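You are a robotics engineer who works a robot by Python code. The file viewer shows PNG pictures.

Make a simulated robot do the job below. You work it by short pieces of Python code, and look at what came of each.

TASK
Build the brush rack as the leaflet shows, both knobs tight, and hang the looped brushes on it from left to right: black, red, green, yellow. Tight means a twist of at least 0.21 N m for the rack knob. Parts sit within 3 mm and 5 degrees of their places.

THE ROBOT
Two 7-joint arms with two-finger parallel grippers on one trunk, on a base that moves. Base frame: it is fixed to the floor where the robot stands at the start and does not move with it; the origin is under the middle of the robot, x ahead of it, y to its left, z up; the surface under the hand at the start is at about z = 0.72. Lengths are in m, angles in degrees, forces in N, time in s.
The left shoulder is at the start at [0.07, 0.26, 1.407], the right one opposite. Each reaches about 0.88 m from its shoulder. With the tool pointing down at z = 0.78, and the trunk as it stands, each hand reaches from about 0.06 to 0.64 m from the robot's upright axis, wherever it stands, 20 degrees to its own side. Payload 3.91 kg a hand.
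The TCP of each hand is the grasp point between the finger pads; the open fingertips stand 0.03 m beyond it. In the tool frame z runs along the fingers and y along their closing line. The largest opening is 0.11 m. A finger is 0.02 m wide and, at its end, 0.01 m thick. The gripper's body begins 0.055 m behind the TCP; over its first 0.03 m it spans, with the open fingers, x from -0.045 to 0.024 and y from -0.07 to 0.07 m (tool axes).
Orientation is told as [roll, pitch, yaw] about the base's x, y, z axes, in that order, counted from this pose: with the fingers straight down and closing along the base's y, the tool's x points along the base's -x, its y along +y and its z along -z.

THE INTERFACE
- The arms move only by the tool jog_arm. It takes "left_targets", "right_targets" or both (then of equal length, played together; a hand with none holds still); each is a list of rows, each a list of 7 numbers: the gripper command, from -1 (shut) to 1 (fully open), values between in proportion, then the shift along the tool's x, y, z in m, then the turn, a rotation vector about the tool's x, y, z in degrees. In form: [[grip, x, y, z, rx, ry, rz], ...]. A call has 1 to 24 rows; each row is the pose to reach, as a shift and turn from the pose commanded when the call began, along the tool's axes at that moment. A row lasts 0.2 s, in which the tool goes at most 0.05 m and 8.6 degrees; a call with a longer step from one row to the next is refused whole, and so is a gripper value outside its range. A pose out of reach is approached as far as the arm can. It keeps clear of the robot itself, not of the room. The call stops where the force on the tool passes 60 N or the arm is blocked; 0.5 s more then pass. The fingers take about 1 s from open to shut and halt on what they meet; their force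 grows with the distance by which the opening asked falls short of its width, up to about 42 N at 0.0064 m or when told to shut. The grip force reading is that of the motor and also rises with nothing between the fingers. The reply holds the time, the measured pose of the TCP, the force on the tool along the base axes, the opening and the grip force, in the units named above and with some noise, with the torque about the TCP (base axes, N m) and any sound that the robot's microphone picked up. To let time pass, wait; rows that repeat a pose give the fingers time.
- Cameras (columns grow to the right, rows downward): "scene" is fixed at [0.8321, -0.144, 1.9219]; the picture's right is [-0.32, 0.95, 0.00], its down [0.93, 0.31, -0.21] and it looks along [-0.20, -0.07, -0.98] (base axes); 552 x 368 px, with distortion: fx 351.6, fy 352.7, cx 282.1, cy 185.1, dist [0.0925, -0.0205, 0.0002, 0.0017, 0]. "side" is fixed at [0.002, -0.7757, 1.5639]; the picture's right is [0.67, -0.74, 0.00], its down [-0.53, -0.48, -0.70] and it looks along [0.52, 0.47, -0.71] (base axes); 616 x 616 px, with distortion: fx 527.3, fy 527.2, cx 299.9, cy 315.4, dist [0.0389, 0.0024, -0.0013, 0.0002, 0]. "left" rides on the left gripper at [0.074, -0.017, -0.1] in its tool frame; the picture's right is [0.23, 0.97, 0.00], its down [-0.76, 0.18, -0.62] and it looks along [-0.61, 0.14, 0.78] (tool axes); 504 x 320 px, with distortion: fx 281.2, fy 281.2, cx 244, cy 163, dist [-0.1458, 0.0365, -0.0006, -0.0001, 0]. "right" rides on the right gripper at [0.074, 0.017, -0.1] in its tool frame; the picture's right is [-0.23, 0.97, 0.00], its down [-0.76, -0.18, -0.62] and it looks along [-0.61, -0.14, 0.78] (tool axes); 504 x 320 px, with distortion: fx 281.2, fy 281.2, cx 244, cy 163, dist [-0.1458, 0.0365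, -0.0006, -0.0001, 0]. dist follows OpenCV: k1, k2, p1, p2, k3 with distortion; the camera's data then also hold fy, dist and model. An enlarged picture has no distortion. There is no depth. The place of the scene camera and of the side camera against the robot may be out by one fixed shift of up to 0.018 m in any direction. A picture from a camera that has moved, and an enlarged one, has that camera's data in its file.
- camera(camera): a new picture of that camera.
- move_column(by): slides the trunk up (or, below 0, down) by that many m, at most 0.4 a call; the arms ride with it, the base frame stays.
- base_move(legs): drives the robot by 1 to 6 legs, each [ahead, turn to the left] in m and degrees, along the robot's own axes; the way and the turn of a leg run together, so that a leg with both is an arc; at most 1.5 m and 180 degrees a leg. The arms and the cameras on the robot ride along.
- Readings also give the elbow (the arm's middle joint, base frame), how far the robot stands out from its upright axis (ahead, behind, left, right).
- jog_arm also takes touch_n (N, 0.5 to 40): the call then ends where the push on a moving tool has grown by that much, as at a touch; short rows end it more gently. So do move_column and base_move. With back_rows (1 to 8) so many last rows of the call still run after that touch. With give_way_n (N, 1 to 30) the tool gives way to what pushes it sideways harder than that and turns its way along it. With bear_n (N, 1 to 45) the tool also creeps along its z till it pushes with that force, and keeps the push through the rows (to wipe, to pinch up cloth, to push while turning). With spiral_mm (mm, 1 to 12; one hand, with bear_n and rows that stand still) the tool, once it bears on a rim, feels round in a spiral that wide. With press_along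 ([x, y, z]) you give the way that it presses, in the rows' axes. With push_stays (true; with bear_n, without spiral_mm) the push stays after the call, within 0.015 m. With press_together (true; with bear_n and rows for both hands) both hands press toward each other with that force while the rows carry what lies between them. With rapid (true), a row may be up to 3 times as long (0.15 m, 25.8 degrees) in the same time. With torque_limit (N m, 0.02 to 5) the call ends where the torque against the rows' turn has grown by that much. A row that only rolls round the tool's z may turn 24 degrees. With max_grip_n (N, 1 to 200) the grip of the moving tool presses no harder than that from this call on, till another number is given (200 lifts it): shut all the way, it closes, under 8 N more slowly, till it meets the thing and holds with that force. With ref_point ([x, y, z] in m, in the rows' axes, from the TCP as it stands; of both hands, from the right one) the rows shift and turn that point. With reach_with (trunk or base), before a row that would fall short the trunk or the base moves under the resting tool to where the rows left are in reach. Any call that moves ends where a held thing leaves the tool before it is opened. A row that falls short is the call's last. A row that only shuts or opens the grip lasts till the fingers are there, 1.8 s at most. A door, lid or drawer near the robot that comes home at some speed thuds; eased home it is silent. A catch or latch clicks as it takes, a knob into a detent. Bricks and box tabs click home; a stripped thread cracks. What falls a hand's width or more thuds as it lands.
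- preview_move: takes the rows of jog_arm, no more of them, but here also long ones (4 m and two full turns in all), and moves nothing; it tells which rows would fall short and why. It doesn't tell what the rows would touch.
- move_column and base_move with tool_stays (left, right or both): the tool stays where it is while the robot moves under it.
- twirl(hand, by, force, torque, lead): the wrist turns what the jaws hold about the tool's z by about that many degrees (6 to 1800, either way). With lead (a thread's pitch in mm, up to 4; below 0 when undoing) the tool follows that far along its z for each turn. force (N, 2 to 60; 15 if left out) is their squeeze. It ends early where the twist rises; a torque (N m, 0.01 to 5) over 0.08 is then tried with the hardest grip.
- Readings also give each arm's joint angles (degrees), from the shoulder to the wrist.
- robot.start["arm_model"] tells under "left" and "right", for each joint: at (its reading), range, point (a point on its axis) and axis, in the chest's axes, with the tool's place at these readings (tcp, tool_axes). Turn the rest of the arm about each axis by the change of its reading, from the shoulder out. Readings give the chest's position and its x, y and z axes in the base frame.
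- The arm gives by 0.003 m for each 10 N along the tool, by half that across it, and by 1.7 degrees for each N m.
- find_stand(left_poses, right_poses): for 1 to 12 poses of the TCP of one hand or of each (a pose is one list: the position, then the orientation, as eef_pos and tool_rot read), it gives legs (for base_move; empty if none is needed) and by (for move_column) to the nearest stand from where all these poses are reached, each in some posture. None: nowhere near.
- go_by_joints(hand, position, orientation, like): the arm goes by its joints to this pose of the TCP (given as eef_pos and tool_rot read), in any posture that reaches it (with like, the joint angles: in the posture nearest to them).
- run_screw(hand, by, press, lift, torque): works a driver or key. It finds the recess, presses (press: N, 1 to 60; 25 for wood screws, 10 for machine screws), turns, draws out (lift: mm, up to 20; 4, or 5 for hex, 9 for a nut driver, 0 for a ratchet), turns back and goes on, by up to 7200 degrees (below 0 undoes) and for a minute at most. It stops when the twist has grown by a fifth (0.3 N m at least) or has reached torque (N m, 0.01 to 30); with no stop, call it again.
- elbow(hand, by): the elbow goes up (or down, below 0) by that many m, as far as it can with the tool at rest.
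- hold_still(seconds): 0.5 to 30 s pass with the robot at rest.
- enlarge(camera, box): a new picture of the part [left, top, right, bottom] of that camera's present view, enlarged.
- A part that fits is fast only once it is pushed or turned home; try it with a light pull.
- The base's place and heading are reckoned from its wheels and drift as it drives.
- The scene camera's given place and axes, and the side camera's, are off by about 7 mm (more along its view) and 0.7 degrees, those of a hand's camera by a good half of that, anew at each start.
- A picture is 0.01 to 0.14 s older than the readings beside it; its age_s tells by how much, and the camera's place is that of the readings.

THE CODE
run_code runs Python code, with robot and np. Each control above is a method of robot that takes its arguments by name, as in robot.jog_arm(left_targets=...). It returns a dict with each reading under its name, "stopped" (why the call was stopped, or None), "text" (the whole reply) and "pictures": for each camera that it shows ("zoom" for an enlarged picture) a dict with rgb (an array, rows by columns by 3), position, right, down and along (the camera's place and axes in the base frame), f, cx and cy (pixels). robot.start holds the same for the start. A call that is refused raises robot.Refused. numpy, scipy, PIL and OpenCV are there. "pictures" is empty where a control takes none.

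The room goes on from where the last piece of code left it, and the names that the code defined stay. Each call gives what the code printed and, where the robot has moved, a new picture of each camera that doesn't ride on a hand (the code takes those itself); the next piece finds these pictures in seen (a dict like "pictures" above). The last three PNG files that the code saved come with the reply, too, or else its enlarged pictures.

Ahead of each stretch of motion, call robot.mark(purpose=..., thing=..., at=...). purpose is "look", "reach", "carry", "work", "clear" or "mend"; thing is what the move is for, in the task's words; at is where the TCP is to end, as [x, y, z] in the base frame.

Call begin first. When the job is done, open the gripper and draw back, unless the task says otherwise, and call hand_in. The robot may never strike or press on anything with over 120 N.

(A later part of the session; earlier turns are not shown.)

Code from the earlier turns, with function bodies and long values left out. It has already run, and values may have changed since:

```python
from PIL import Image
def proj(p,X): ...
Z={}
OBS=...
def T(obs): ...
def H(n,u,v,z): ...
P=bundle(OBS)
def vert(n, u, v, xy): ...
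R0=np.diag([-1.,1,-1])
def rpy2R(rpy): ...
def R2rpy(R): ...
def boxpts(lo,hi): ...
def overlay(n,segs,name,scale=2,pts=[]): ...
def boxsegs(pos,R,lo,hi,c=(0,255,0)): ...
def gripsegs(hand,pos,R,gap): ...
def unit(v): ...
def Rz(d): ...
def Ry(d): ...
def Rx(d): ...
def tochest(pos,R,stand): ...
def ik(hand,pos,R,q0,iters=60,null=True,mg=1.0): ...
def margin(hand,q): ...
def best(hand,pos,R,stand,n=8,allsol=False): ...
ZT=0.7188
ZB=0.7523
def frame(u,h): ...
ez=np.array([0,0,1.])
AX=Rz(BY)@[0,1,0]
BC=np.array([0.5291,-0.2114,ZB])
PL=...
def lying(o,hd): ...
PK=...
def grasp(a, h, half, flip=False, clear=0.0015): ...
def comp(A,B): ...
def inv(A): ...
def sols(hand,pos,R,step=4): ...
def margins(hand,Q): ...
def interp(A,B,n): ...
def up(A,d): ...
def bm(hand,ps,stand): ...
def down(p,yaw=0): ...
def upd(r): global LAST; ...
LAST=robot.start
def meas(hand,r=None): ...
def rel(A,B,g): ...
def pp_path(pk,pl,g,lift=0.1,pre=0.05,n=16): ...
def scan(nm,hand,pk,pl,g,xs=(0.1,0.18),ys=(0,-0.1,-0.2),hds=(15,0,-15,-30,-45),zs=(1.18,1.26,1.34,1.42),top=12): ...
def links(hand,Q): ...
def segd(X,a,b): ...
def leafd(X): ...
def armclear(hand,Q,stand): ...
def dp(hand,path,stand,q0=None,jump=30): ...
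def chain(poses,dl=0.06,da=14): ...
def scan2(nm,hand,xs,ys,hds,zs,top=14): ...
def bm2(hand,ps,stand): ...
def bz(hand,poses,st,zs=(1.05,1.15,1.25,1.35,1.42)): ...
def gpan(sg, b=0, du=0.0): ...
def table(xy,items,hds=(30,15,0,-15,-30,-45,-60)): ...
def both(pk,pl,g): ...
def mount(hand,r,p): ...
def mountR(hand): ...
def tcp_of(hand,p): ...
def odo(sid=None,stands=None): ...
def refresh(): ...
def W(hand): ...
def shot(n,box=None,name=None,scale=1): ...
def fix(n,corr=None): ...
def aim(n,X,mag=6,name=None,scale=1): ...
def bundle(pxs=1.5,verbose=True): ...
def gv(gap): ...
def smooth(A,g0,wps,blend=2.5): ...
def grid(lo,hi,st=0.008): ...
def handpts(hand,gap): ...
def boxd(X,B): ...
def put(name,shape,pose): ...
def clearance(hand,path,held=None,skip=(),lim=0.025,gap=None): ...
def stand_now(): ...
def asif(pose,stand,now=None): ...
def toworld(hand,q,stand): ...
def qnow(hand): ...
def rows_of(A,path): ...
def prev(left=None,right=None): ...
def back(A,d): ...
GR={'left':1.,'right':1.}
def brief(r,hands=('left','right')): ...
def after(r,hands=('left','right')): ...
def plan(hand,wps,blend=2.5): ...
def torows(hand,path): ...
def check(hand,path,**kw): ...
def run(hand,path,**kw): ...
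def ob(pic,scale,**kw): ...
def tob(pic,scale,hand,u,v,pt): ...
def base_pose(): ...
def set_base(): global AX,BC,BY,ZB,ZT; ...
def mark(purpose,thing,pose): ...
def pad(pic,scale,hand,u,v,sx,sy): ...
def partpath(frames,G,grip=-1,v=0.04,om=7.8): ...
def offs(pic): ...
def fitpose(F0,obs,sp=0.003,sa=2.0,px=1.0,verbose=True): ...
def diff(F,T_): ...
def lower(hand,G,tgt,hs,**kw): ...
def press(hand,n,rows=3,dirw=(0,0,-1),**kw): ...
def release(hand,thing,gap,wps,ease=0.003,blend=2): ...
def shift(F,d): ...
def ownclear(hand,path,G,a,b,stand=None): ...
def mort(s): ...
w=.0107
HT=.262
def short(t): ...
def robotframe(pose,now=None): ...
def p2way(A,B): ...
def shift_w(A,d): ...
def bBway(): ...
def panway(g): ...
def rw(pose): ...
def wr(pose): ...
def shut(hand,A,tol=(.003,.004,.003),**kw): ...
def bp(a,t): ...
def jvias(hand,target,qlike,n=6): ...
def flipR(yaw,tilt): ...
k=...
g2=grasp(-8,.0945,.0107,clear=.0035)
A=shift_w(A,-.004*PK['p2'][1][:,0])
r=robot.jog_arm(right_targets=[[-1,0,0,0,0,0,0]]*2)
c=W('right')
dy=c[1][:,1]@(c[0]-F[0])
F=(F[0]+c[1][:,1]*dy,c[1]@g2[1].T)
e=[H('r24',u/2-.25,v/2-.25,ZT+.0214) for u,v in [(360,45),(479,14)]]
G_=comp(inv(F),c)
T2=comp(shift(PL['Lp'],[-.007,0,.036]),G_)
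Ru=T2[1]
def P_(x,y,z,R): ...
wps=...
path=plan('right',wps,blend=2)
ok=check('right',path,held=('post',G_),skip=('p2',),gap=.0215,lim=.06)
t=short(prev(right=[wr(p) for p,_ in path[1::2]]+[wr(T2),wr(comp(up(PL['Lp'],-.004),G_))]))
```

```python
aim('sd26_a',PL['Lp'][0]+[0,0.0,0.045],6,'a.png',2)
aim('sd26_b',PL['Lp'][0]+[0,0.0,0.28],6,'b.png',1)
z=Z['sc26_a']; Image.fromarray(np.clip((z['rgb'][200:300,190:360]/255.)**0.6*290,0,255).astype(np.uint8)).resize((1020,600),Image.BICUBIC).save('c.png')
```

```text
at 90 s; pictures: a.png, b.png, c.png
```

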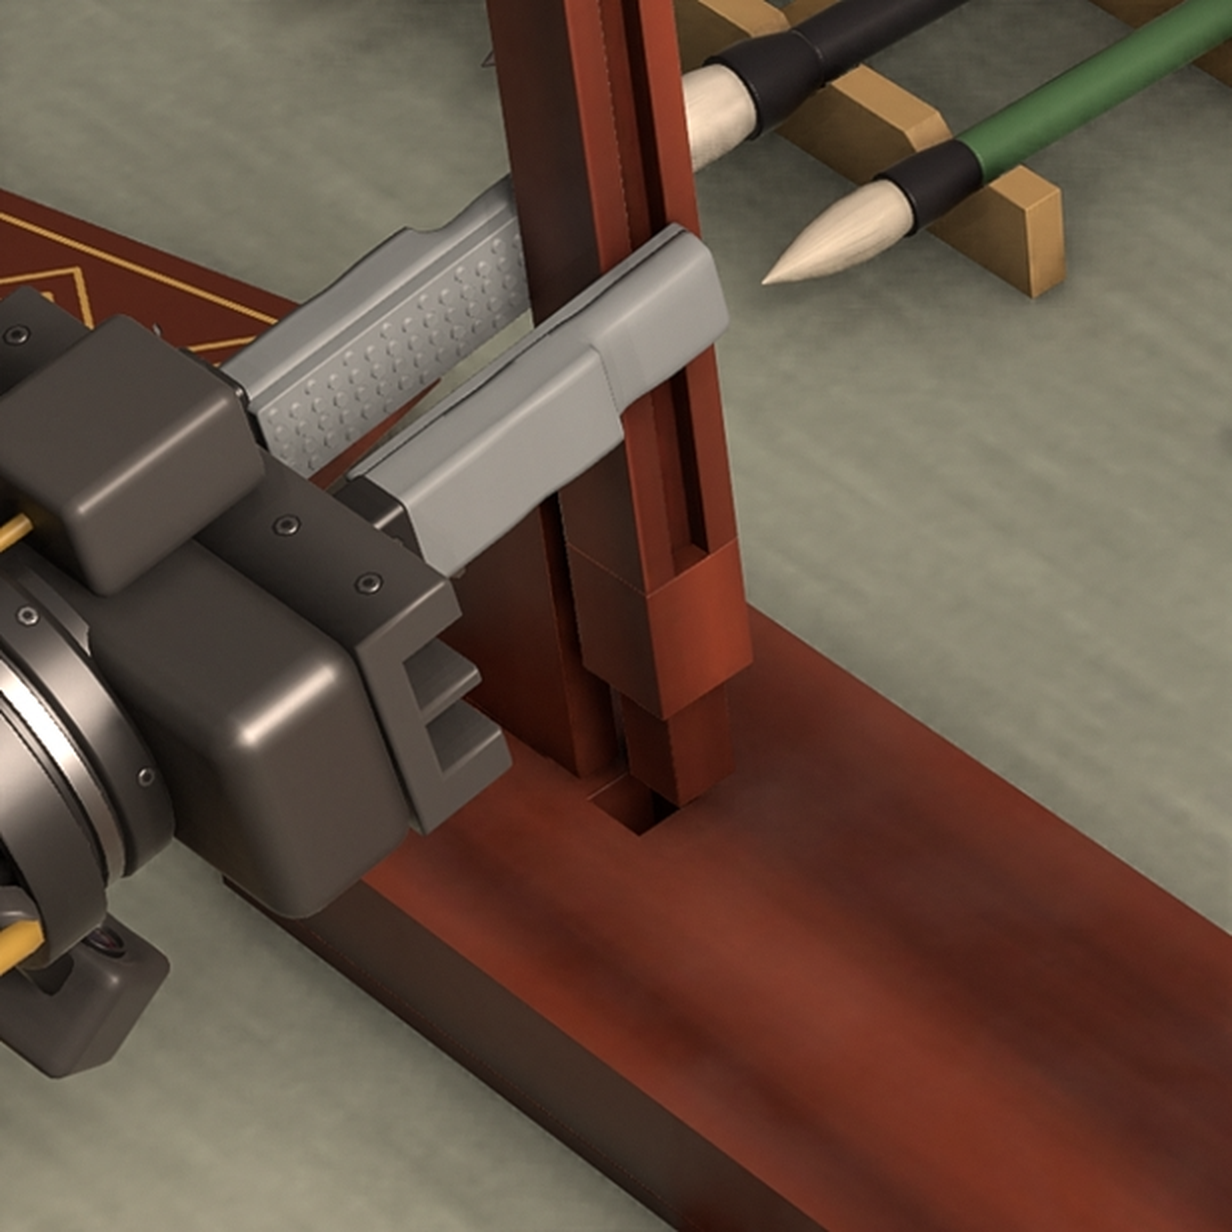

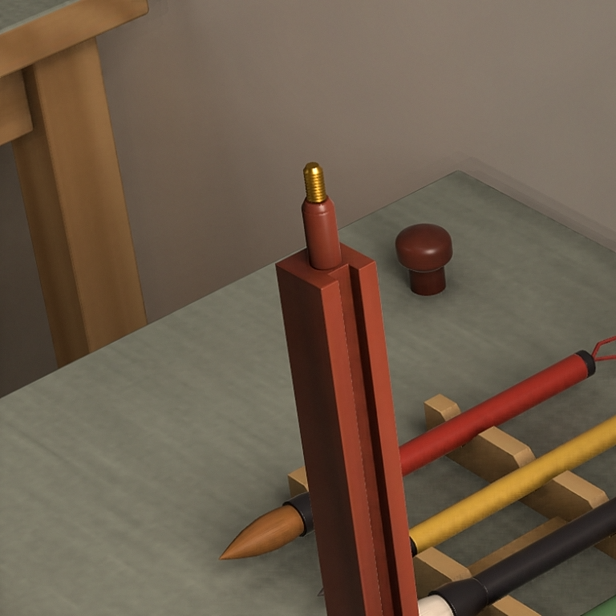

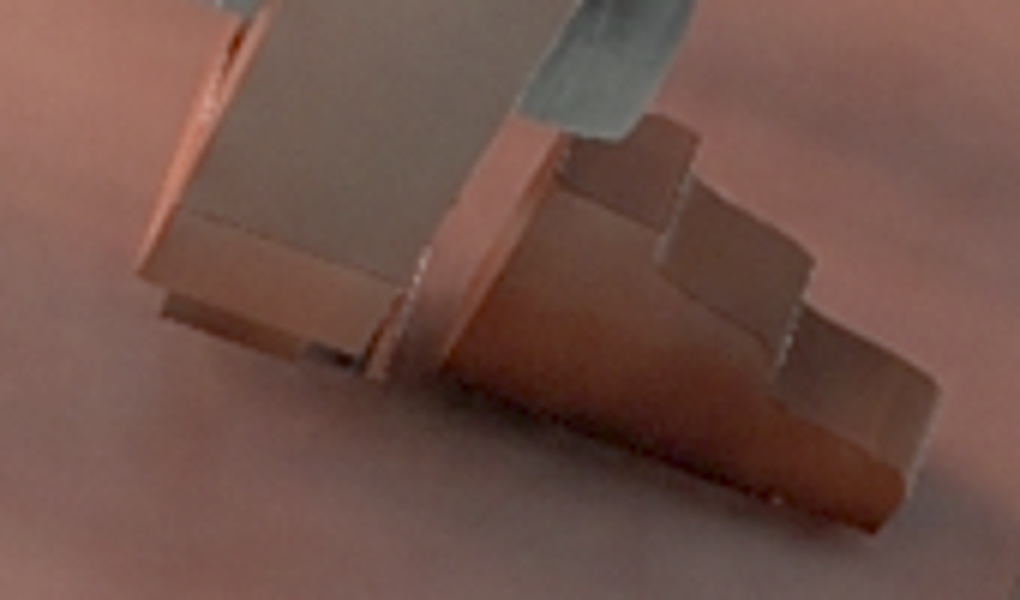

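```python
ob('sd26_a',2,mLp_NL=(587,799),mLp_NR=(639,836),green_tip=(762,284))
ob('sc26_a',2,BLN=(779,419)); ob('sc26_a',6,mLp_FL=(378+1140,380+1200))
ob('l26_a',2,BLF=(993,141),mLp_NR=(497,145),mLp_NL=(513,128))
bundle(verbose=False); set_base(); PL['bar']=(BC+[0,0,.262],frame(AX,ez))
tgt=(mort('mLp'),PL['Lp'][1]); F0=comp(W('right'),inv(G_)); diff(F0,tgt)
Fh=fitpose(F0,[('sd26_a',2,568,544,(w,w,.03)),('sd26_a',2,648,597,(-w,w,.03)),('sd26_a',2,737,540,(-w,-w,.03)),('sd26_a',2,583,665,(w,w,0)),('sd26_a',2,665,720,(-w,w,0)),('sd26_a',2,752,660,(-w,-w,0)),
 ('sd26_a',2,629,772,(k,k,-.027)),('sd26_a',2,680,806,(-k,k,-.027)),('sd26_a',2,733,769,(-k,-k,-.027)),
 ('sd26_b',1,275,264,(w,w,HT)),('sd26_b',1,321,288,(-w,w,HT)),('sd26_b',1,374,261,(-w,-w,HT)),
 ('sc26_a',2,596,134,(-w,w,HT)),('sc26_a',2,565,227,(-w,-w,HT)),('sc26_a',2,660,257,(w,-w,HT)),('sc26_a',6,1300,1516,(-k,-k,-.027)),('sc26_a',6,1277,1472,(-w,-w,0)),('sc26_a',6,1317,1408,(-w,-w,.03)),('sc26_a',6,1549,1487,(w,-w,.03)),
 ('l26_a',2,443,374,(-w,w,0)),('l26_a',2,465,358,(w,w,0)),('l26_a',2,603,385,(w,-w,0))]) if (k:=.0068) and (w:=.0107) else None
diff(Fh,tgt); print('tenon end',np.round(tgt[1].T@(shift(Fh,[0,0,-.027])[0]-tgt[0])*1000,2))
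```

```text
centre [ 0.5272 -0.2105  0.7537] [ 0.5273 -0.2106  0.7537] yaw -1.849099944348645 spacing 0.2693722698691458 0.33731005779527823
mLp [14.5 14.7 14.4 14.4] mRp [14.4 14.4 14.6 14.5] mLb [24.4 24.3 10.7 10.6] mRb [24.6 24.9 10.9 10.4] part vs place: mm [-7.73 -2.87 35.34] deg [-0.03  0.21  0.04]
offsets {'l26_a': [-0.4, 3.2], 'sd26_b': [0.0, 0.0], 'sc26_a': [-0.3, 0.2], 'sd26_a': [-0.4, -0.2]} moved [1.27 0.06 0.41] [ 0.09 -0.05  0.99] res [[-1.0, -0.6], [-0.7, -0.3], [-0.6, -1.3], [0.8, 1.1], [-0.7, 0.4], [-0.5, 0.8], [0.7, 1.1], [-0.0, 1.1], [0.7, 0.8], [-0.3, -4.0], [0.1, -2.6], [0.3, -3.7], [-1.1, -1.2], [-0.7, -2.5], [-0.4, -1.5], [-0.0, 0.6], [0.4, 1.4], [0.1, -0.3], [-0.5, -0.5], [2.2, -1.6], [0.4, -1.1], [0.2, -1.1]]
part vs place: mm [-7.63 -4.13 35.76] deg [-0.08  0.12  1.03]
tenon end [-7.68 -4.17  8.76]
at 90 s; pictures: none, as the robot has not moved
```

```python
HT2=.2606
Fh=fitpose(F0,[('sd26_a',2,568,544,(w,w,.03)),('sd26_a',2,648,597,(-w,w,.03)),('sd26_a',2,737,540,(-w,-w,.03)),('sd26_a',2,583,665,(w,w,0)),('sd26_a',2,665,720,(-w,w,0)),('sd26_a',2,752,660,(-w,-w,0)),
 ('sd26_a',2,629,772,(k,k,-.027)),('sd26_a',2,680,806,(-k,k,-.027)),('sd26_a',2,733,769,(-k,-k,-.027)),
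 ('sd26_b',1,275,264,(w,w,HT2)),('sd26_b',1,321,288,(-w,w,HT2)),('sd26_b',1,374,261,(-w,-w,HT2)),
 ('sc26_a',2,596,134,(-w,w,HT2)),('sc26_a',2,565,227,(-w,-w,HT2)),('sc26_a',2,660,257,(w,-w,HT2)),('sc26_a',6,1300,1516,(-k,-k,-.027)),('sc26_a',6,1277,1472,(-w,-w,0)),('sc26_a',6,1317,1408,(-w,-w,.03)),('sc26_a',6,1549,1487,(w,-w,.03)),
 ('l26_a',2,443,374,(-w,w,0)),('l26_a',2,465,358,(w,w,0)),('l26_a',2,603,385,(w,-w,0))],sa=.3)
diff(Fh,tgt); e0=tgt[1].T@(shift(Fh,[0,0,-.027])[0]-tgt[0]); print('tenon end',np.round(e0*1000,2))
G_=comp(inv(Fh),W('right'))
path=[(comp(shift(tgt,d),G_),-1) for d in [(e0[0]*.65,e0[1]*.6,.0355),(e0[0]*.28,e0[1]*.2,.0345),(e0[0]*.05,0,.033),(0,0,.0315),(0,0,.03),(0,0,.028),(0,0,.026),(0,0,.022),(0,0,.017),(0,0,.012),(0,0,.007),(0,0,.003),(0,0,0),(0,0,-.002)]]
assert check('right',path,skip=('p2',),gap=.0215)
mark('carry','post',comp(tgt,G_))
r=run('right',path,touch_n=4); diff(comp(W('right'),inv(G_)),tgt)
aim('sd27_a',PL['Lp'][0]+[0,0.0,0.045],6,'c.png',2)
```

```text
offsets {'l26_a': [-0.4, 3.2], 'sd26_b': [0.0, 0.0], 'sc26_a': [-0.3, 0.2], 'sd26_a': [-0.4, -0.2]} moved [ 1.21 -0.08  0.67] [-0.02 -0.01  0.33] res [[-0.9, -1.2], [-1.2, -0.7], [-0.6, -1.4], [0.9, 0.5], [-1.1, 0.1], [-0.4, 0.9], [0.8, 0.7], [-0.2, 0.9], [0.8, 0.9], [-0.1, -1.5], [-0.4, 0.0], [0.3, -0.8], [-0.4, 0.0], [-0.5, -1.5], [-0.5, 0.0], [-0.4, 0.1], [0.1, 0.9], [-0.1, -0.8], [-0.9, -0.6], [1.4, -0.9], [0.4, -0.3], [0.1, -0.3]]
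part vs place: mm [-7.77 -4.08 36.01] deg [-0.04  0.23  0.37]
tenon end [-7.88 -4.1   9.02]
14 rows, max step 0.005 m 0.4 deg (rv 0.4)
 preview: every row is in reach
 clearance: finger-bB 4.4mm@13; cam-table 2.4mm@13;
t=92.1 stopped=stopped in row 9 (right hand): the force on the tool changed by as much as was asked; the commanded pose now lies on the row's line, as far along as the tool got
 right pos [0.5072, -0.0744, 0.872] rot [178.6, -82.0, 179.1] F [0.1, 0.9, -0.3] T [0.03, -0.03, 0.02] gap 0.0215 gf 41.8 q [0.6, -2.7, -61.5, 89.6, 66.3, 7.9, -2.3] 
 stand [0.0402, -0.0682, 3.4] 1.2435 {"right joints allow a turn about the tool's z of": [90.0, -170.0], 'stopped in row 9 (right hand)': "the force on the tool changed by as much as was asked; the commanded pose now lies on the row's line, as far along as the tool got"}
part vs place: mm [ 0.75  1.78 27.78] deg [-0.03 -0.17 -0.02]
at 92 s; pictures: scene, side, c.png
```

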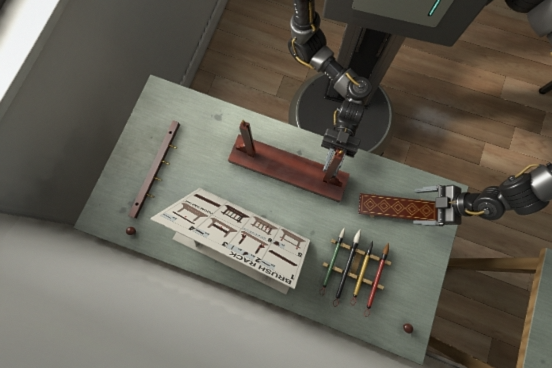

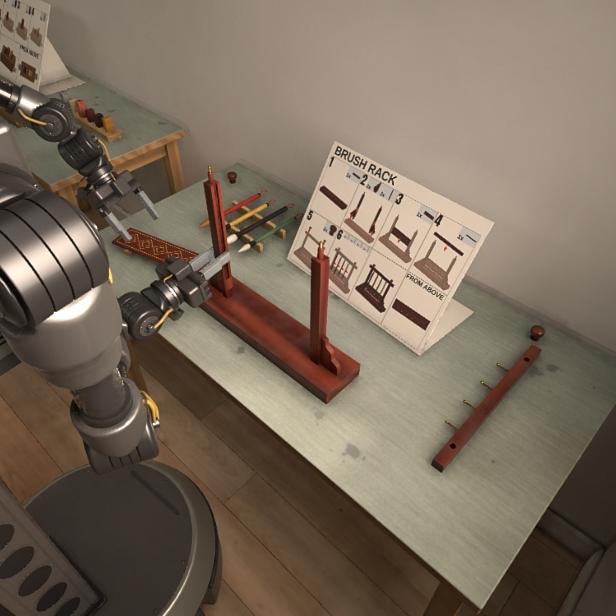

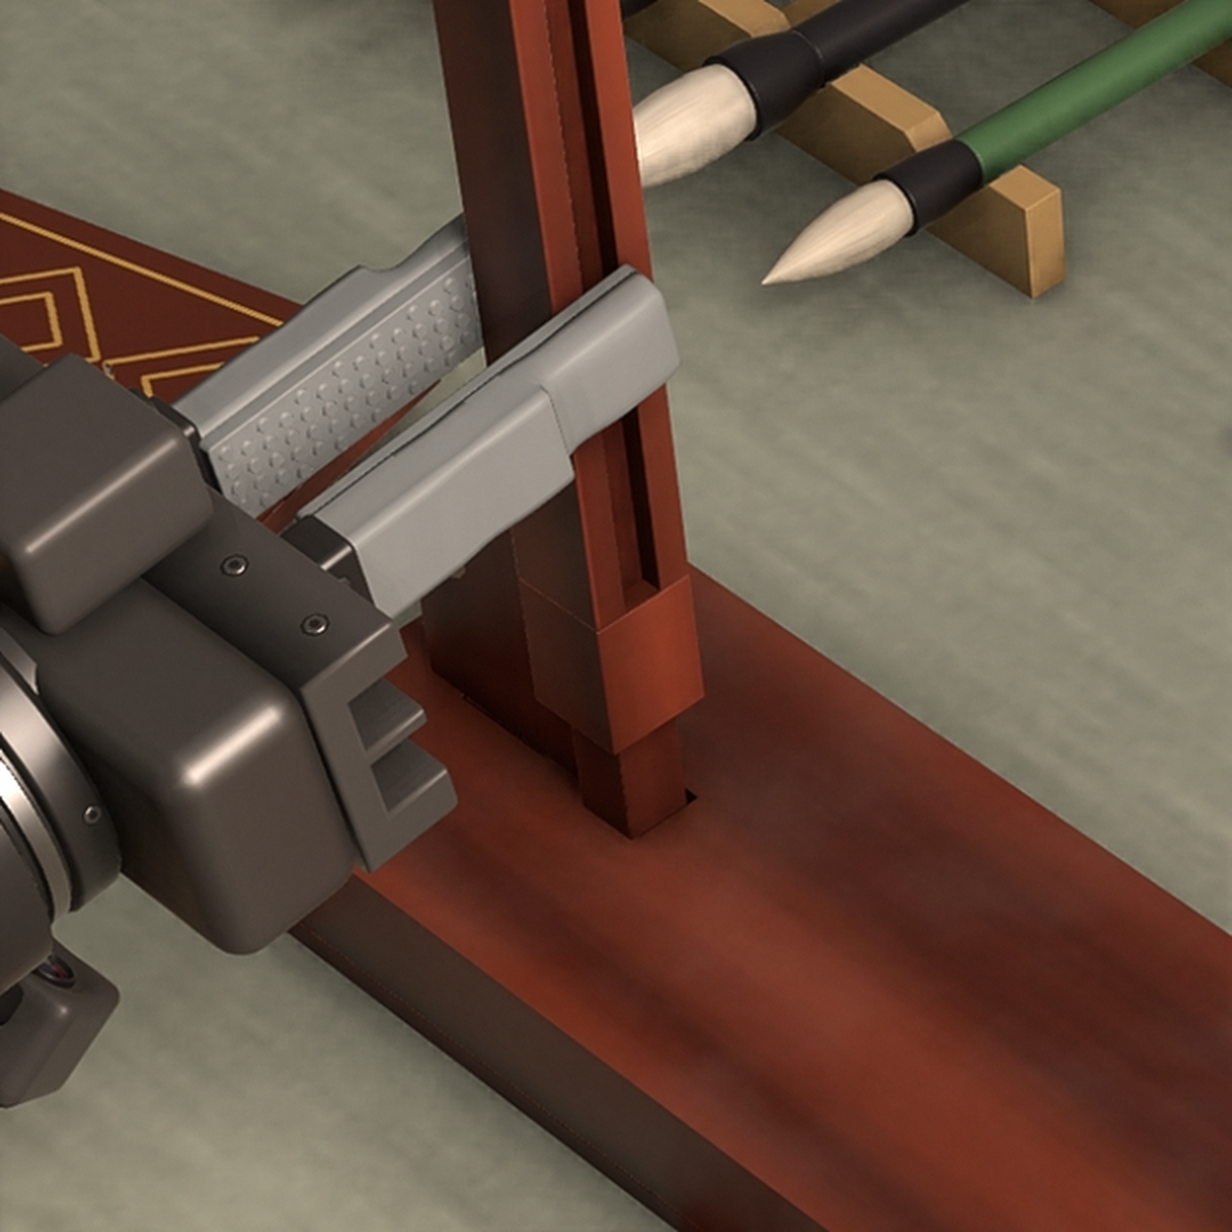

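```python
hp=lambda u,v:H('sd27_a',u/2-.25,v/2-.25,ZB)
ten=np.array([hp(583,804),hp(632,840),hp(686,805)]); mo=np.array([hp(587,799),hp(639,836),hp(697,797)])
e=tgt[1].T@((ten[0]+ten[2])/2-(mo[0]+mo[2])/2); print(np.round(e*1000,2),np.round((ten-mo)@tgt[1]*1000,2))
c=W('right'); d=-tgt[1]@np.array([e[0],e[1],0])
path=[(shift_w(c,d*k_+[0,0,h]),-1) for k_,h in ((.6,.0006),(1,.0006),(1,0),(1,-.002),(1,-.005),(1,-.01),(1,-.015),(1,-.02),(1,-.024),(1,-.027),(1,-.03))]
r=run('right',path,touch_n=4); diff(comp(W('right'),inv(G_)),tgt)
aim('sd28_a',PL['Lp'][0]+[0,0.0,0.045],6,'c.png',2)
```

```text
[-0.32  2.12  0.  ] [[-0.49  1.4   0.  ]
 [ 0.13  1.6   0.  ]
 [-0.14  2.84  0.  ]]
t=95.0 stopped=stopped in row 11 (right hand): the force on the tool changed by as much as was asked; the commanded pose now lies on the row's line, as far along as the tool got
 right pos [0.5085, -0.0753, 0.8449] rot [179.0, -81.9, 178.6] F [1.8, 0.0, -0.1] T [0.03, -0.1, -0.01] gap 0.0215 gf 42.1 q [0.3, -3.9, -59.7, 82.9, 65.4, 11.3, 2.7] 
 stand [0.0402, -0.0682, 3.4] 1.2435 {"right joints allow a turn about the tool's z of": [60.0, -180.0], 'stopped in row 11 (right hand)': "the force on the tool changed by as much as was asked; the commanded pose now lies on the row's line, as far along as the tool got"}
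part vs place: mm [-0.23  0.3   0.71] deg [-0.09 -0.11 -0.13]
at 95 s; pictures: scene, side, c.png
```

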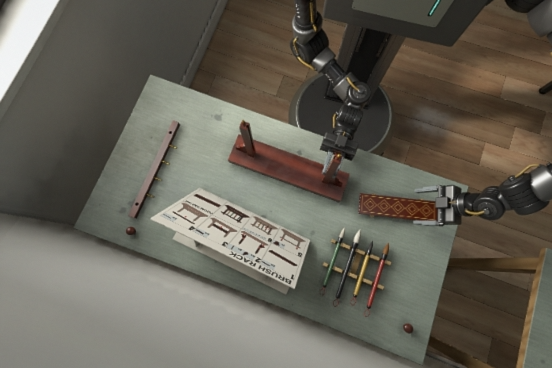

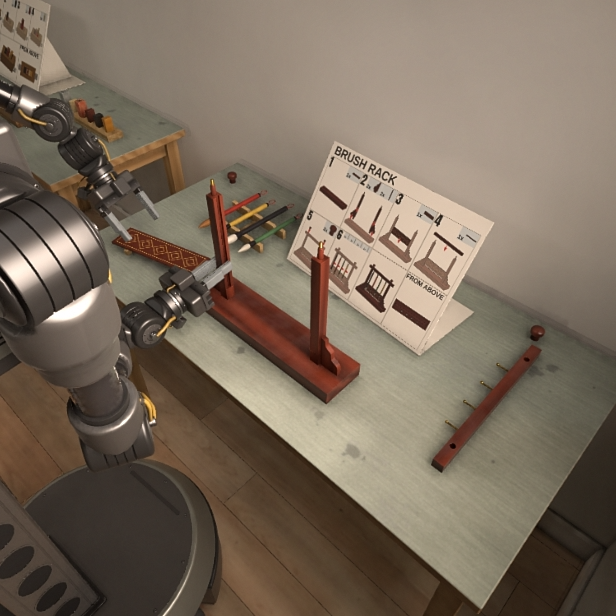

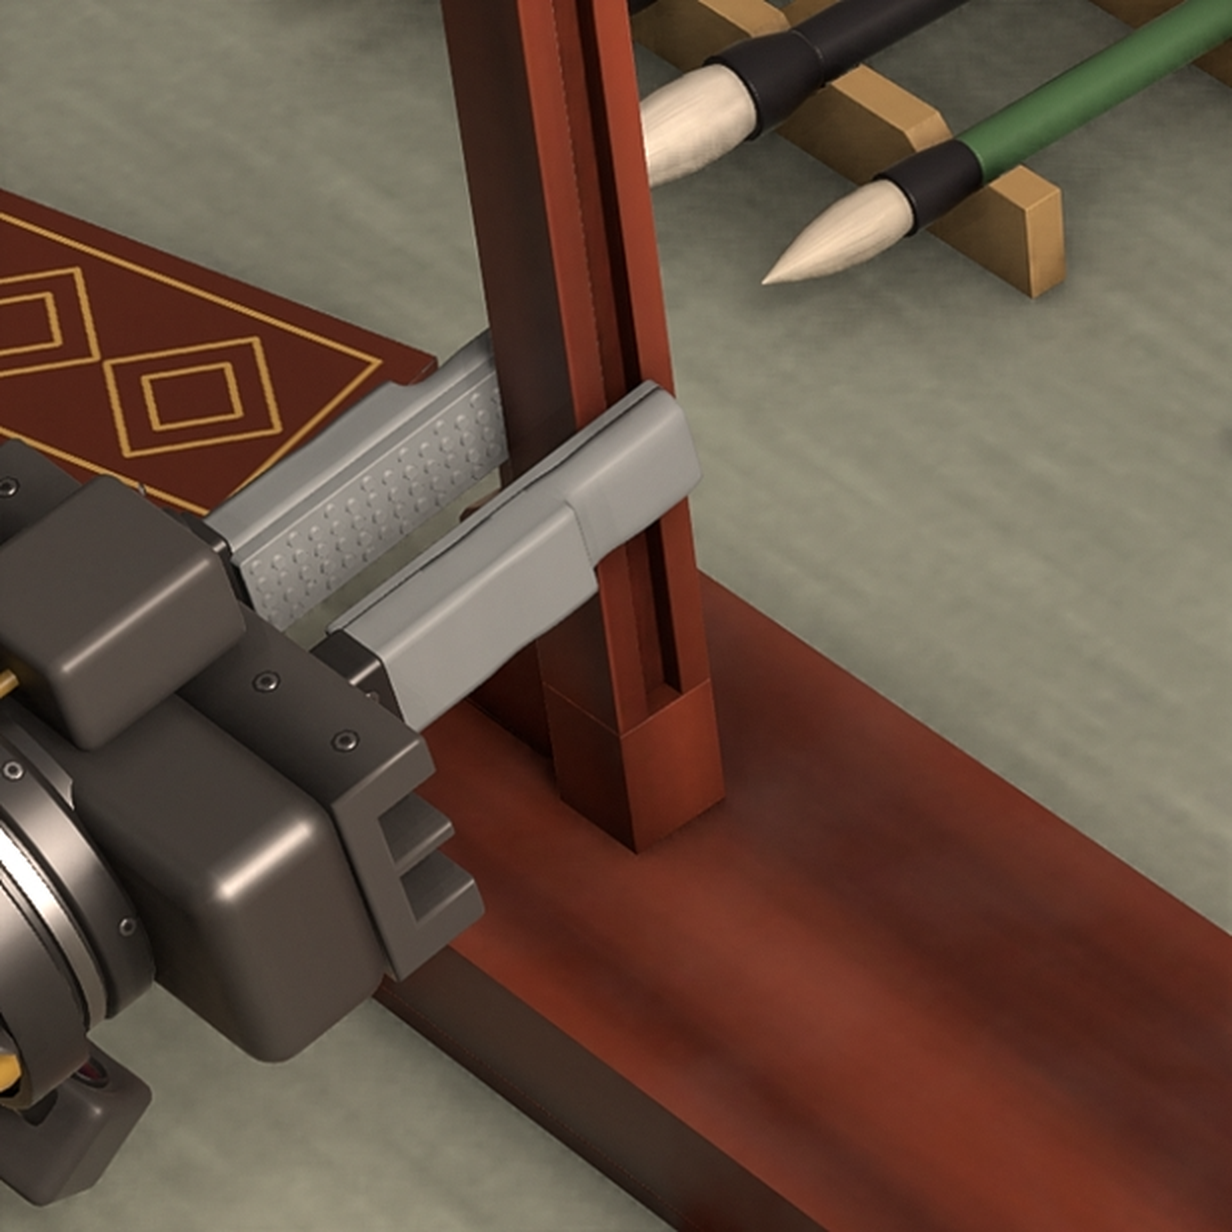

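```python
hp=lambda u,v:H('sd28_a',u/2-.25,v/2-.25,ZB); print(np.round(tgt[1].T@((hp(563,799)+hp(724,798))/2-tgt[0])*1000,2))
mark('work','post',W('right'))
r=press('right',8,rows=2); diff(comp(W('right'),inv(G_)),tgt)
put('p2','post',PL['Lp']); c=W('right'); ease=max(0,LAST['right_contact_force'][2])*0.00017
c2=up(c,ease); o1=shift_w(c2,[-.06,0,.012]); parkR=(np.array([.43,-.56,.87]),Ry(-60)@R0)
o2=(np.array([.425,-.2,.87]),Ry(8)@c[1])
wps=[(o1,gv(.04),.022),(o2,gv(.04),.04),(parkR,gv(.04),.042)]
path=[(c2,-1),(c2,gv(.04))]+smooth(c2,gv(.04),wps,2.5)
assert check('right',path[1:],lim=.05)
release('right','post',.04,wps,ease=ease,blend=2.5)
aim('sd29_a',PL['Lp'][0]+[0,0.0,0.045],6,'a.png',1)
aim('sc29_a',BC+[0,0.0,0.262],3.2,'b.png',2)
aim('sd29_b',BC+[0,0.0,0.262],3.6,'c.png',2)
```

```text
[ 0.11 -0.06 -0.07]
t=95.6 stopped=None
 right pos [0.5086, -0.0752, 0.8449] rot [179.5, -81.9, 178.2] F [-1.2, -0.1, 5.6] T [-0.16, -0.01, 0.03] gap 0.0215 gf 42.2 q [0.3, -4.0, -59.7, 82.6, 65.4, 11.4, 2.8] 
 stand [0.0402, -0.0682, 3.4] 1.2434 {'left_mean force': [0.38, 0.04, -0.03], 'right_mean force': [0.07, -0.5, 3.62], "right joints allow a turn about the tool's z of": [60.0, -180.0]}
part vs place: mm [-0.23  0.21  0.72] deg [-0.14 -0.05 -0.17]
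18 rows, max step 0.042 m 3.5 deg (rv 3.5)
 preview: every row is in reach
 clearance: finger-p2 8.1mm@2; finger-bB 8.0mm@0; cam-table 5.8mm@0; cam-base 49.1mm@0; wrist-table 47.3mm@0;
t=100.0 stopped=None
 right pos [0.4317, -0.5596, 0.8687] rot [0.4, -59.8, -0.3] F [-0.3, 0.0, -0.1] T [0.03, -0.01, -0.01] gap 0.0405 gf 0.1 q [-21.1, 85.9, -52.7, 120.7, 49.4, -24.4, 64.6] 
 stand [0.0402, -0.0682, 3.4] 1.2432 {"right joints allow a turn about the tool's z of": [100.0, -230.0]}
at 100 s; pictures: scene, side, a.png, b.png, c.png
```

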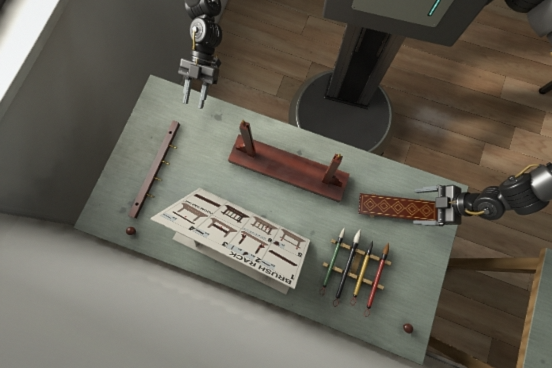

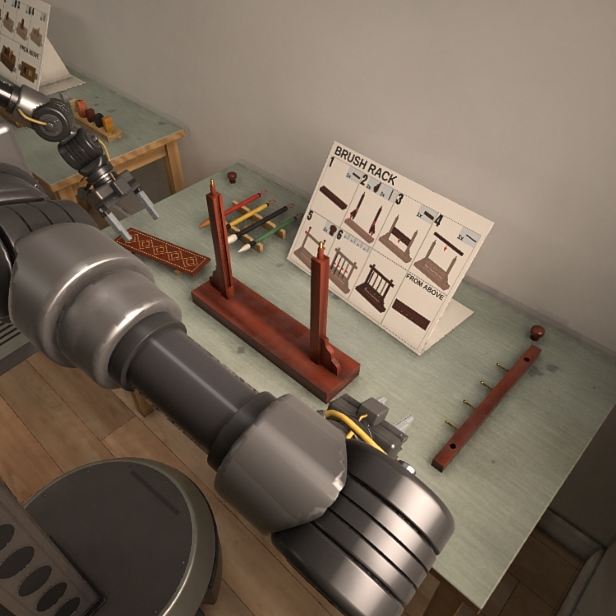

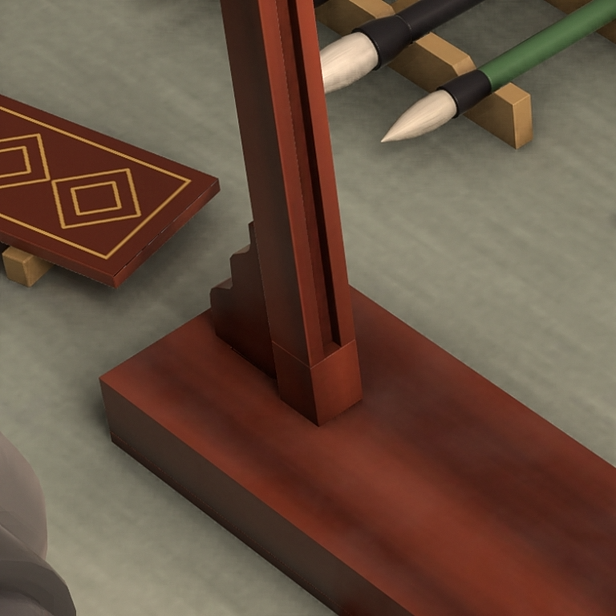

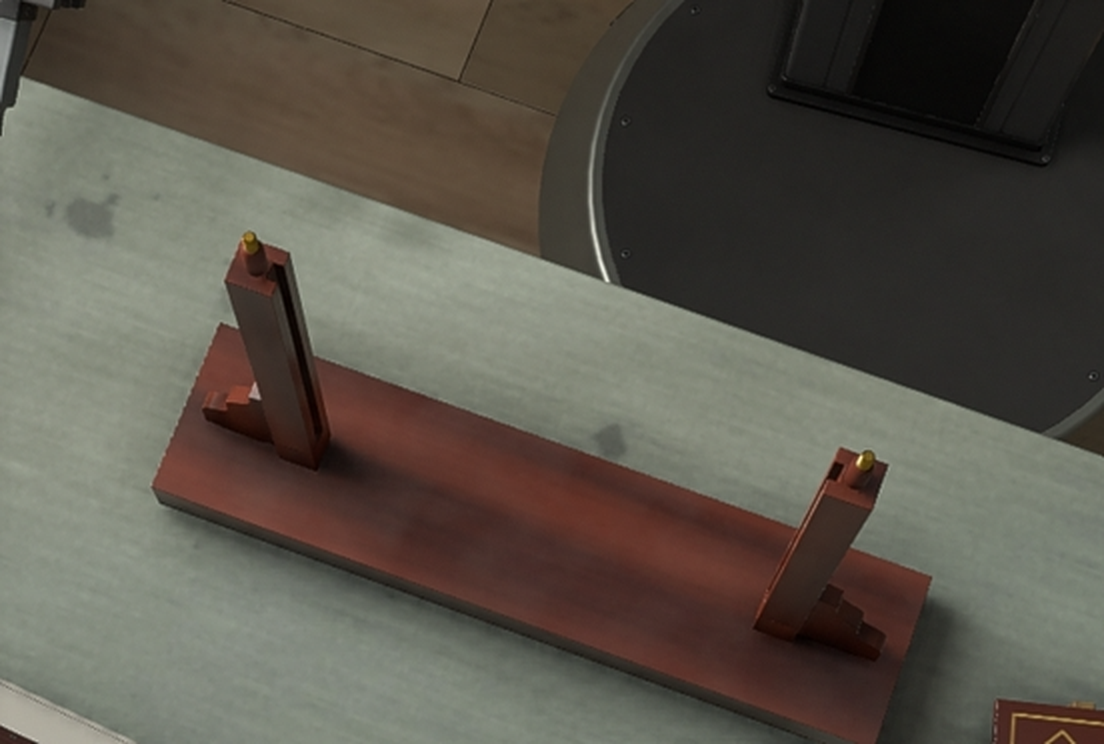

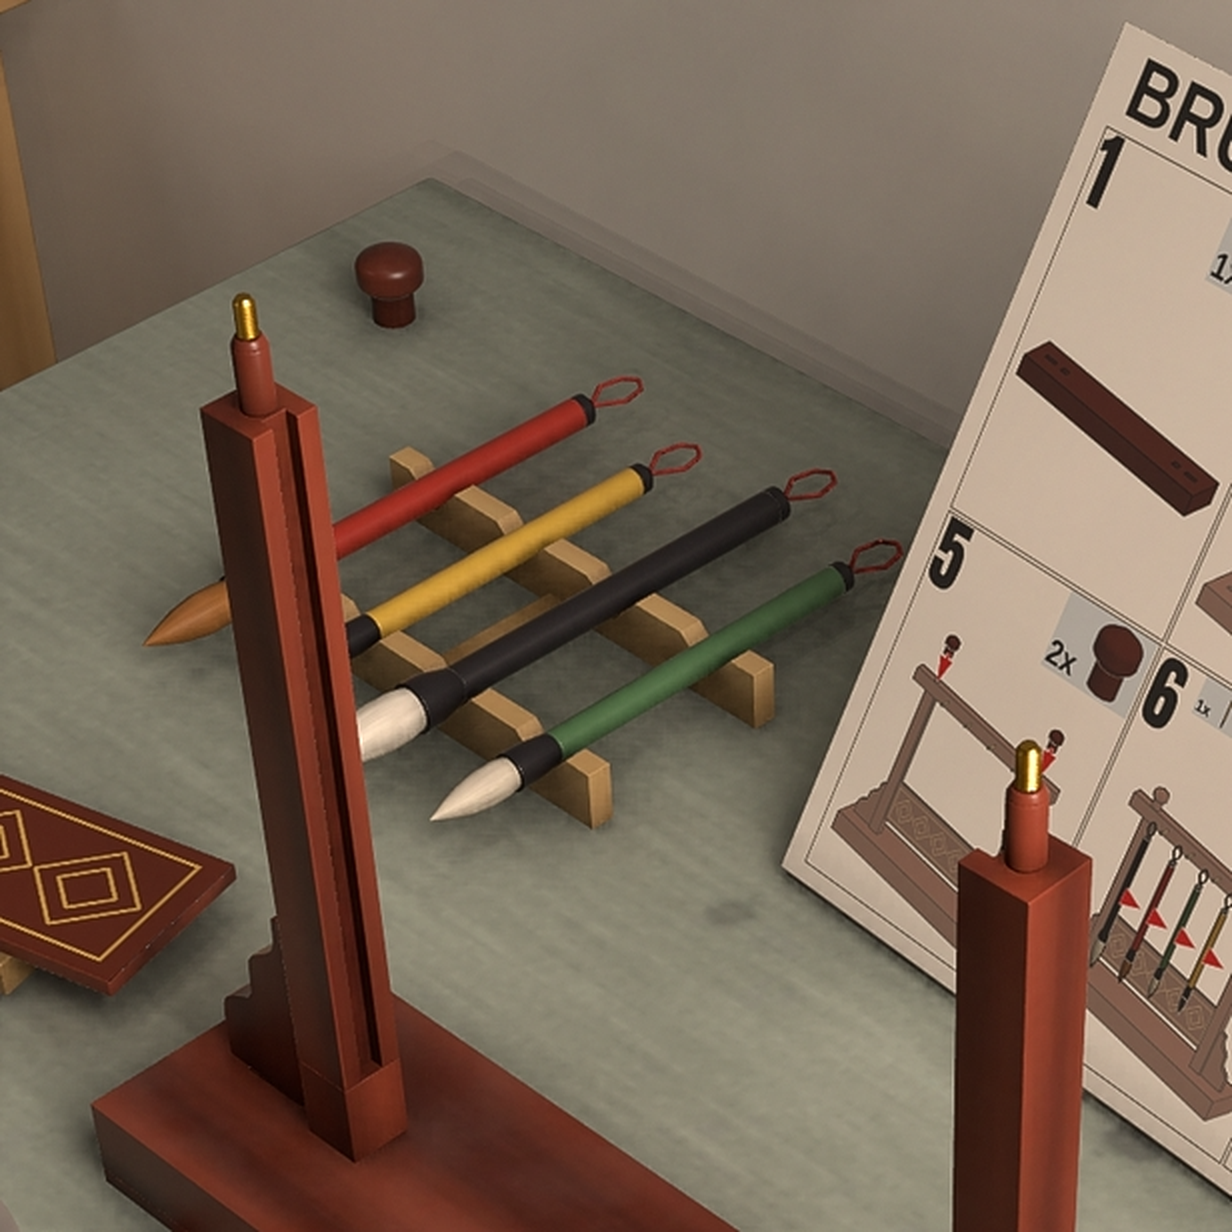

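```python
aim('sc30_L',PL['Lp'][0]+[0,0.0,0.262],6)
aim('sc30_R',PL['Rp'][0]+[0,0.0,0.262],6)
aim('sd30_L',PL['Lp'][0]+[0,0.0,0.27],6); aim('sd30_R',PL['Rp'][0]+[0,0.0,0.27],6)
def crop(n,X,hw=60,hh=None,s=5,gam=1.):
    hh=hh or hw; u,v=proj(fix(n),X)[0]; u0,v0=int(round(u))-hw,int(round(v))-hh; im=Image.fromarray(Z[n]['rgb']).crop((u0,v0,u0+2*hw,v0+2*hh))
    if gam!=1: im=Image.fromarray(np.clip((np.array(im)/255.)**gam*270,0,255).astype(np.uint8))
    return im.resize((2*hw*s,2*hh*s),Image.BICUBIC),(u0,v0,s)
MOS={}
def mosaic(name,items,cols=2,**kw):
    """items: (picture, world point); click with mpx(name,u,v)"""
    ims=[crop(n,X,**kw) for n,X in items]; w_,h_=ims[0][0].size; M=Image.new('RGB',(w_*cols,h_*int(np.ceil(len(ims)/cols)))); MOS[name]=(w_,h_,cols,[(n,)+m for (n,_),(im,m) in zip(items,ims)])
    for i,(im,_) in enumerate(ims): M.paste(im,(w_*(i%cols),h_*(i//cols)))
    M.save(name)
def mpx(name,u,v):
    w_,h_,cols,L=MOS[name]; n,u0,v0,s=L[int(v//h_)*cols+int(u//w_)]; return n,u0+(u%w_+.5)/s-.5,v0+(v%h_+.5)/s-.5
def mob(name,**kw):
    for k_,pts in kw.items():
        for u,v in pts:
            n,a,b=mpx(name,u,v); ob(n,1,**{k_:(a,b)})
tL=PL['Lp'][0]+[0,0,.265]; tR=PL['Rp'][0]+[0,0,.265]
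mosaic('a.png',[('sc30_R',tR),('sc30_L',tL),('sd30_R',tR+[0,0,.008]),('sd30_L',tL+[0,0,.008])],hw=75,hh=75,s=4,gam=.8)
shot('l30_a',[170,0,390,150],'b.png',2)
```

```text
at 100 s; pictures: a.png, b.png
```

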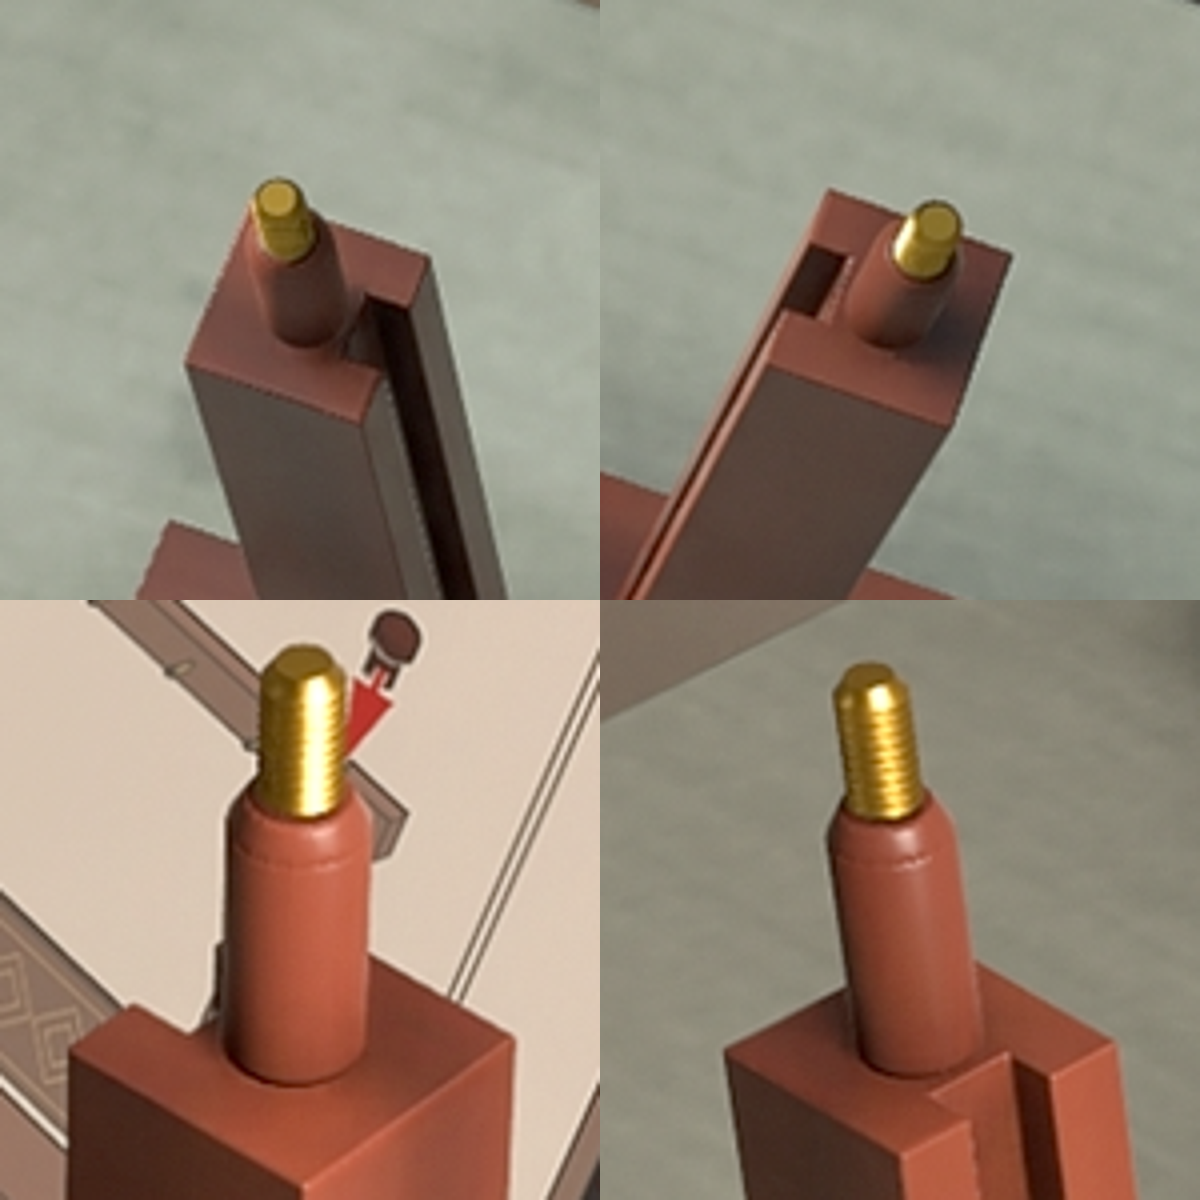

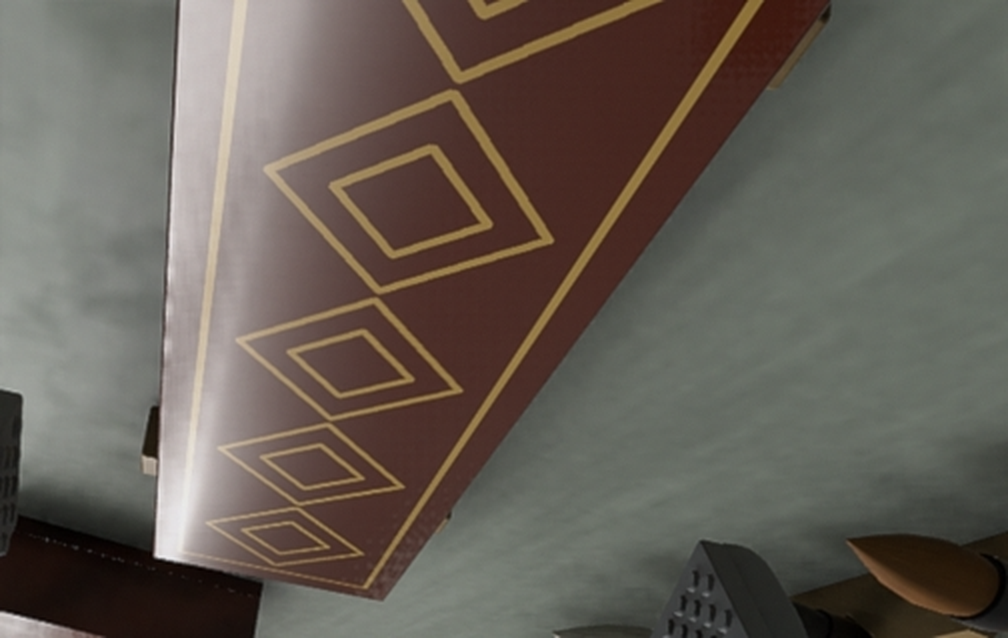

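```python
mob('a.png',tR_OF=[(187,361),(515,1042)],tR_IN=[(429,256),(69,1047)],tR_stud=[(277,195),(303,660)],tL_IN=[(829,188),(901,1160)],tL_ON=[(1013,256),(724,1052)],tL_IF=[(767,363),(1116,1042)],tL_stud=[(938,221),(869,675)])
ob('l30_a',2,d4_N=(268,168),d4_F=(550,240),pan_RN=(154,557),pan_RF=(384,600),red_tip=(846,541))
bundle(); set_base(); BF=(BC,frame(AX,ez)); inb=lambda X:np.round(BF[1].T@(X-BC)*1000,1)
for k_ in P:
    if k_[:2] in ('tR','tL'): print(k_,inb(P[k_]),T(OBS[k_])[1])
zt=np.mean([P[k_][2] for k_ in P if k_[:2] in('tR','tL') and 'stud' not in k_])
print('groove R',[inb(H(*mpx('a.png',u,v),zt)) for u,v in [(411,308),(366,293),(338,357),(384,372)]])
print('groove L',[inb(H(*mpx('a.png',u,v),zt)) for u,v in [(810,243),(854,258),(828,325),(785,309)]],[inb(H(*mpx('a.png',u,v),zt)) for u,v in [(970,1121),(929,1096),(1007,1052),(1050,1077)]])
pc=np.mean([P['pan_'+k_] for k_ in ('LF','LN','RF','RN')],0); ax=unit(P['pan_LF']+P['pan_LN']-P['pan_RF']-P['pan_RN']); ax[2]=0
print(pc,[np.linalg.norm(P['pan_'+a]-P['pan_'+b]) for a,b in (('LF','RF'),('LN','RN'),('LF','LN'),('RF','RN'))])
print('thick',vert('sd29_a',116,288,P['pan_RN']),vert('sd29_a',219,191,P['pan_RF']))
```

```text
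scene [ 7.6  1.2 -1.5] [ 0.04  0.2  -0.03]
side [-6.5 -5.3  2. ] [-0.4   0.12  0.36]
left [-2.7 -0.  -2.1] [0.13 0.31 0.03]
right [ 0.5 -3.  -2.7] [-0.33 -0.09  0.19]
stands {0: (array([0., 0.]), np.float64(0.0)), 1: (array([ 2.3, -1.1]), np.float64(-0.03)), 2: (array([-0.3, -1.7]), np.float64(-0.37))} cost 77.9
large: [('l16_a', 'BLN', [0.2, 1.5]), ('sc_baseL', 'mLb_FR', [-0.1, -1.0]), ('l26_a', 'mLp_NL', [0.4, -0.9]), ('l26_a', 'mLp_NR', [0.3, -1.0]), ('sc_baseL', 'mLp_FR', [-0.0, -1.0]), ('r1_a', 'mRp_FL', [0.3, 0.8]), ('r1_a', 'p1_ten_N', [-0.5, 0.7]), ('r1_a', 'p1_ten_F', [-0.1, 1.0]), ('r1_a', 'p1_sh_F', [-0.6, 0.6]), ('r0_a', 'p2_ten_R', [-0.3, -0.8]), ('l0_a', 'yellow_tip', [-0.4, 1.2]), ('sd_panel', 'brL_tipF', [0.3, -0.8]), ('l16_a', 'BLF', [0.3, 1.2]), ('l26_a', 'BLF', [-0.4, -1.0]), ('sd_panel', 'd5_N', [0.3, 0.7]), ('l16_a', 'pan_RF', [1.0, 0.5]), ('l30_a', 'pan_RF', [-0.5, 1.2]), ('sd_panel', 'ln_RN', [0.0, 1.0]), ('l16_a', 'ln_RN', [0.8, 0.4]), ('r1_a', 'BRN', [-0.1, 0.9]), ('r16_a', 'BRNb', [-0.7, -0.6]), ('sc_barA', 'p2_sh_R', [0.8, -0.3]), ('sd_grip', 'pad', [1.4, -0.7]), ('sd_grip', 'pad', [0.6, -0.8]), ('sd3_a', 'pad', [-0.8, 0.2]), ('sd4_a', 'pad', [0.7, -0.7]), ('sc17_a', 'pad', [-0.8, -0.2])]
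centre [ 0.5273 -0.2105  0.7537] [ 0.5273 -0.2106  0.7536] yaw -1.847146468664556 spacing 0.269371785031645 0.3373090001828886
mLp [14.5 14.6 14.4 14.4] mRp [14.5 14.4 14.6 14.5] mLb [24.4 24.3 10.7 10.6] mRb [24.6 24.9 10.8 10.4] tR_OF [-145.6  -10.2  260.6] [0.0002, 0.0002]
tR_IN [-124.2   11.3  260.9] [0.0, 0.0]
tR_stud [-135.     0.7  293.8] [0.0, 0.0]
tL_IN [123.8  11.3 260.3] [0.0, 0.0]
tL_ON [145.5  11.  260.1] [0.0, 0.0]
tL_IF [123.8 -10.4 260.6] [0.0, 0.0]
tL_stud [134.5   0.4 293.3] [0.0, 0.0]
groove R [array([-124. ,    4.9,  260.5]), array([-129.4,    4.8,  260.5]), array([-129.6,   -3.5,  260.5]), array([-124. ,   -3.4,  260.5])]
groove L [array([123.8,   4.4, 260.5]), array([129. ,   4.4, 260.5]), array([128.7,  -3.9, 260.5]), array([123.7,  -3.8, 260.5])] [array([123.8,   4.4, 260.5]), array([128.7,   4.3, 260.5]), array([129. ,  -3.8, 260.5]), array([123.9,  -3.8, 260.5])]
[0.5409 0.1815 0.7399] [np.float64(0.25599964823650906), np.float64(0.2559951526012736), np.float64(0.06897554452883246), np.float64(0.06940683905697605)]
thick [0.534  0.0489 0.734 ] [0.6015 0.064  0.7334]
at 100 s; pictures: none, as the robot has not moved
```

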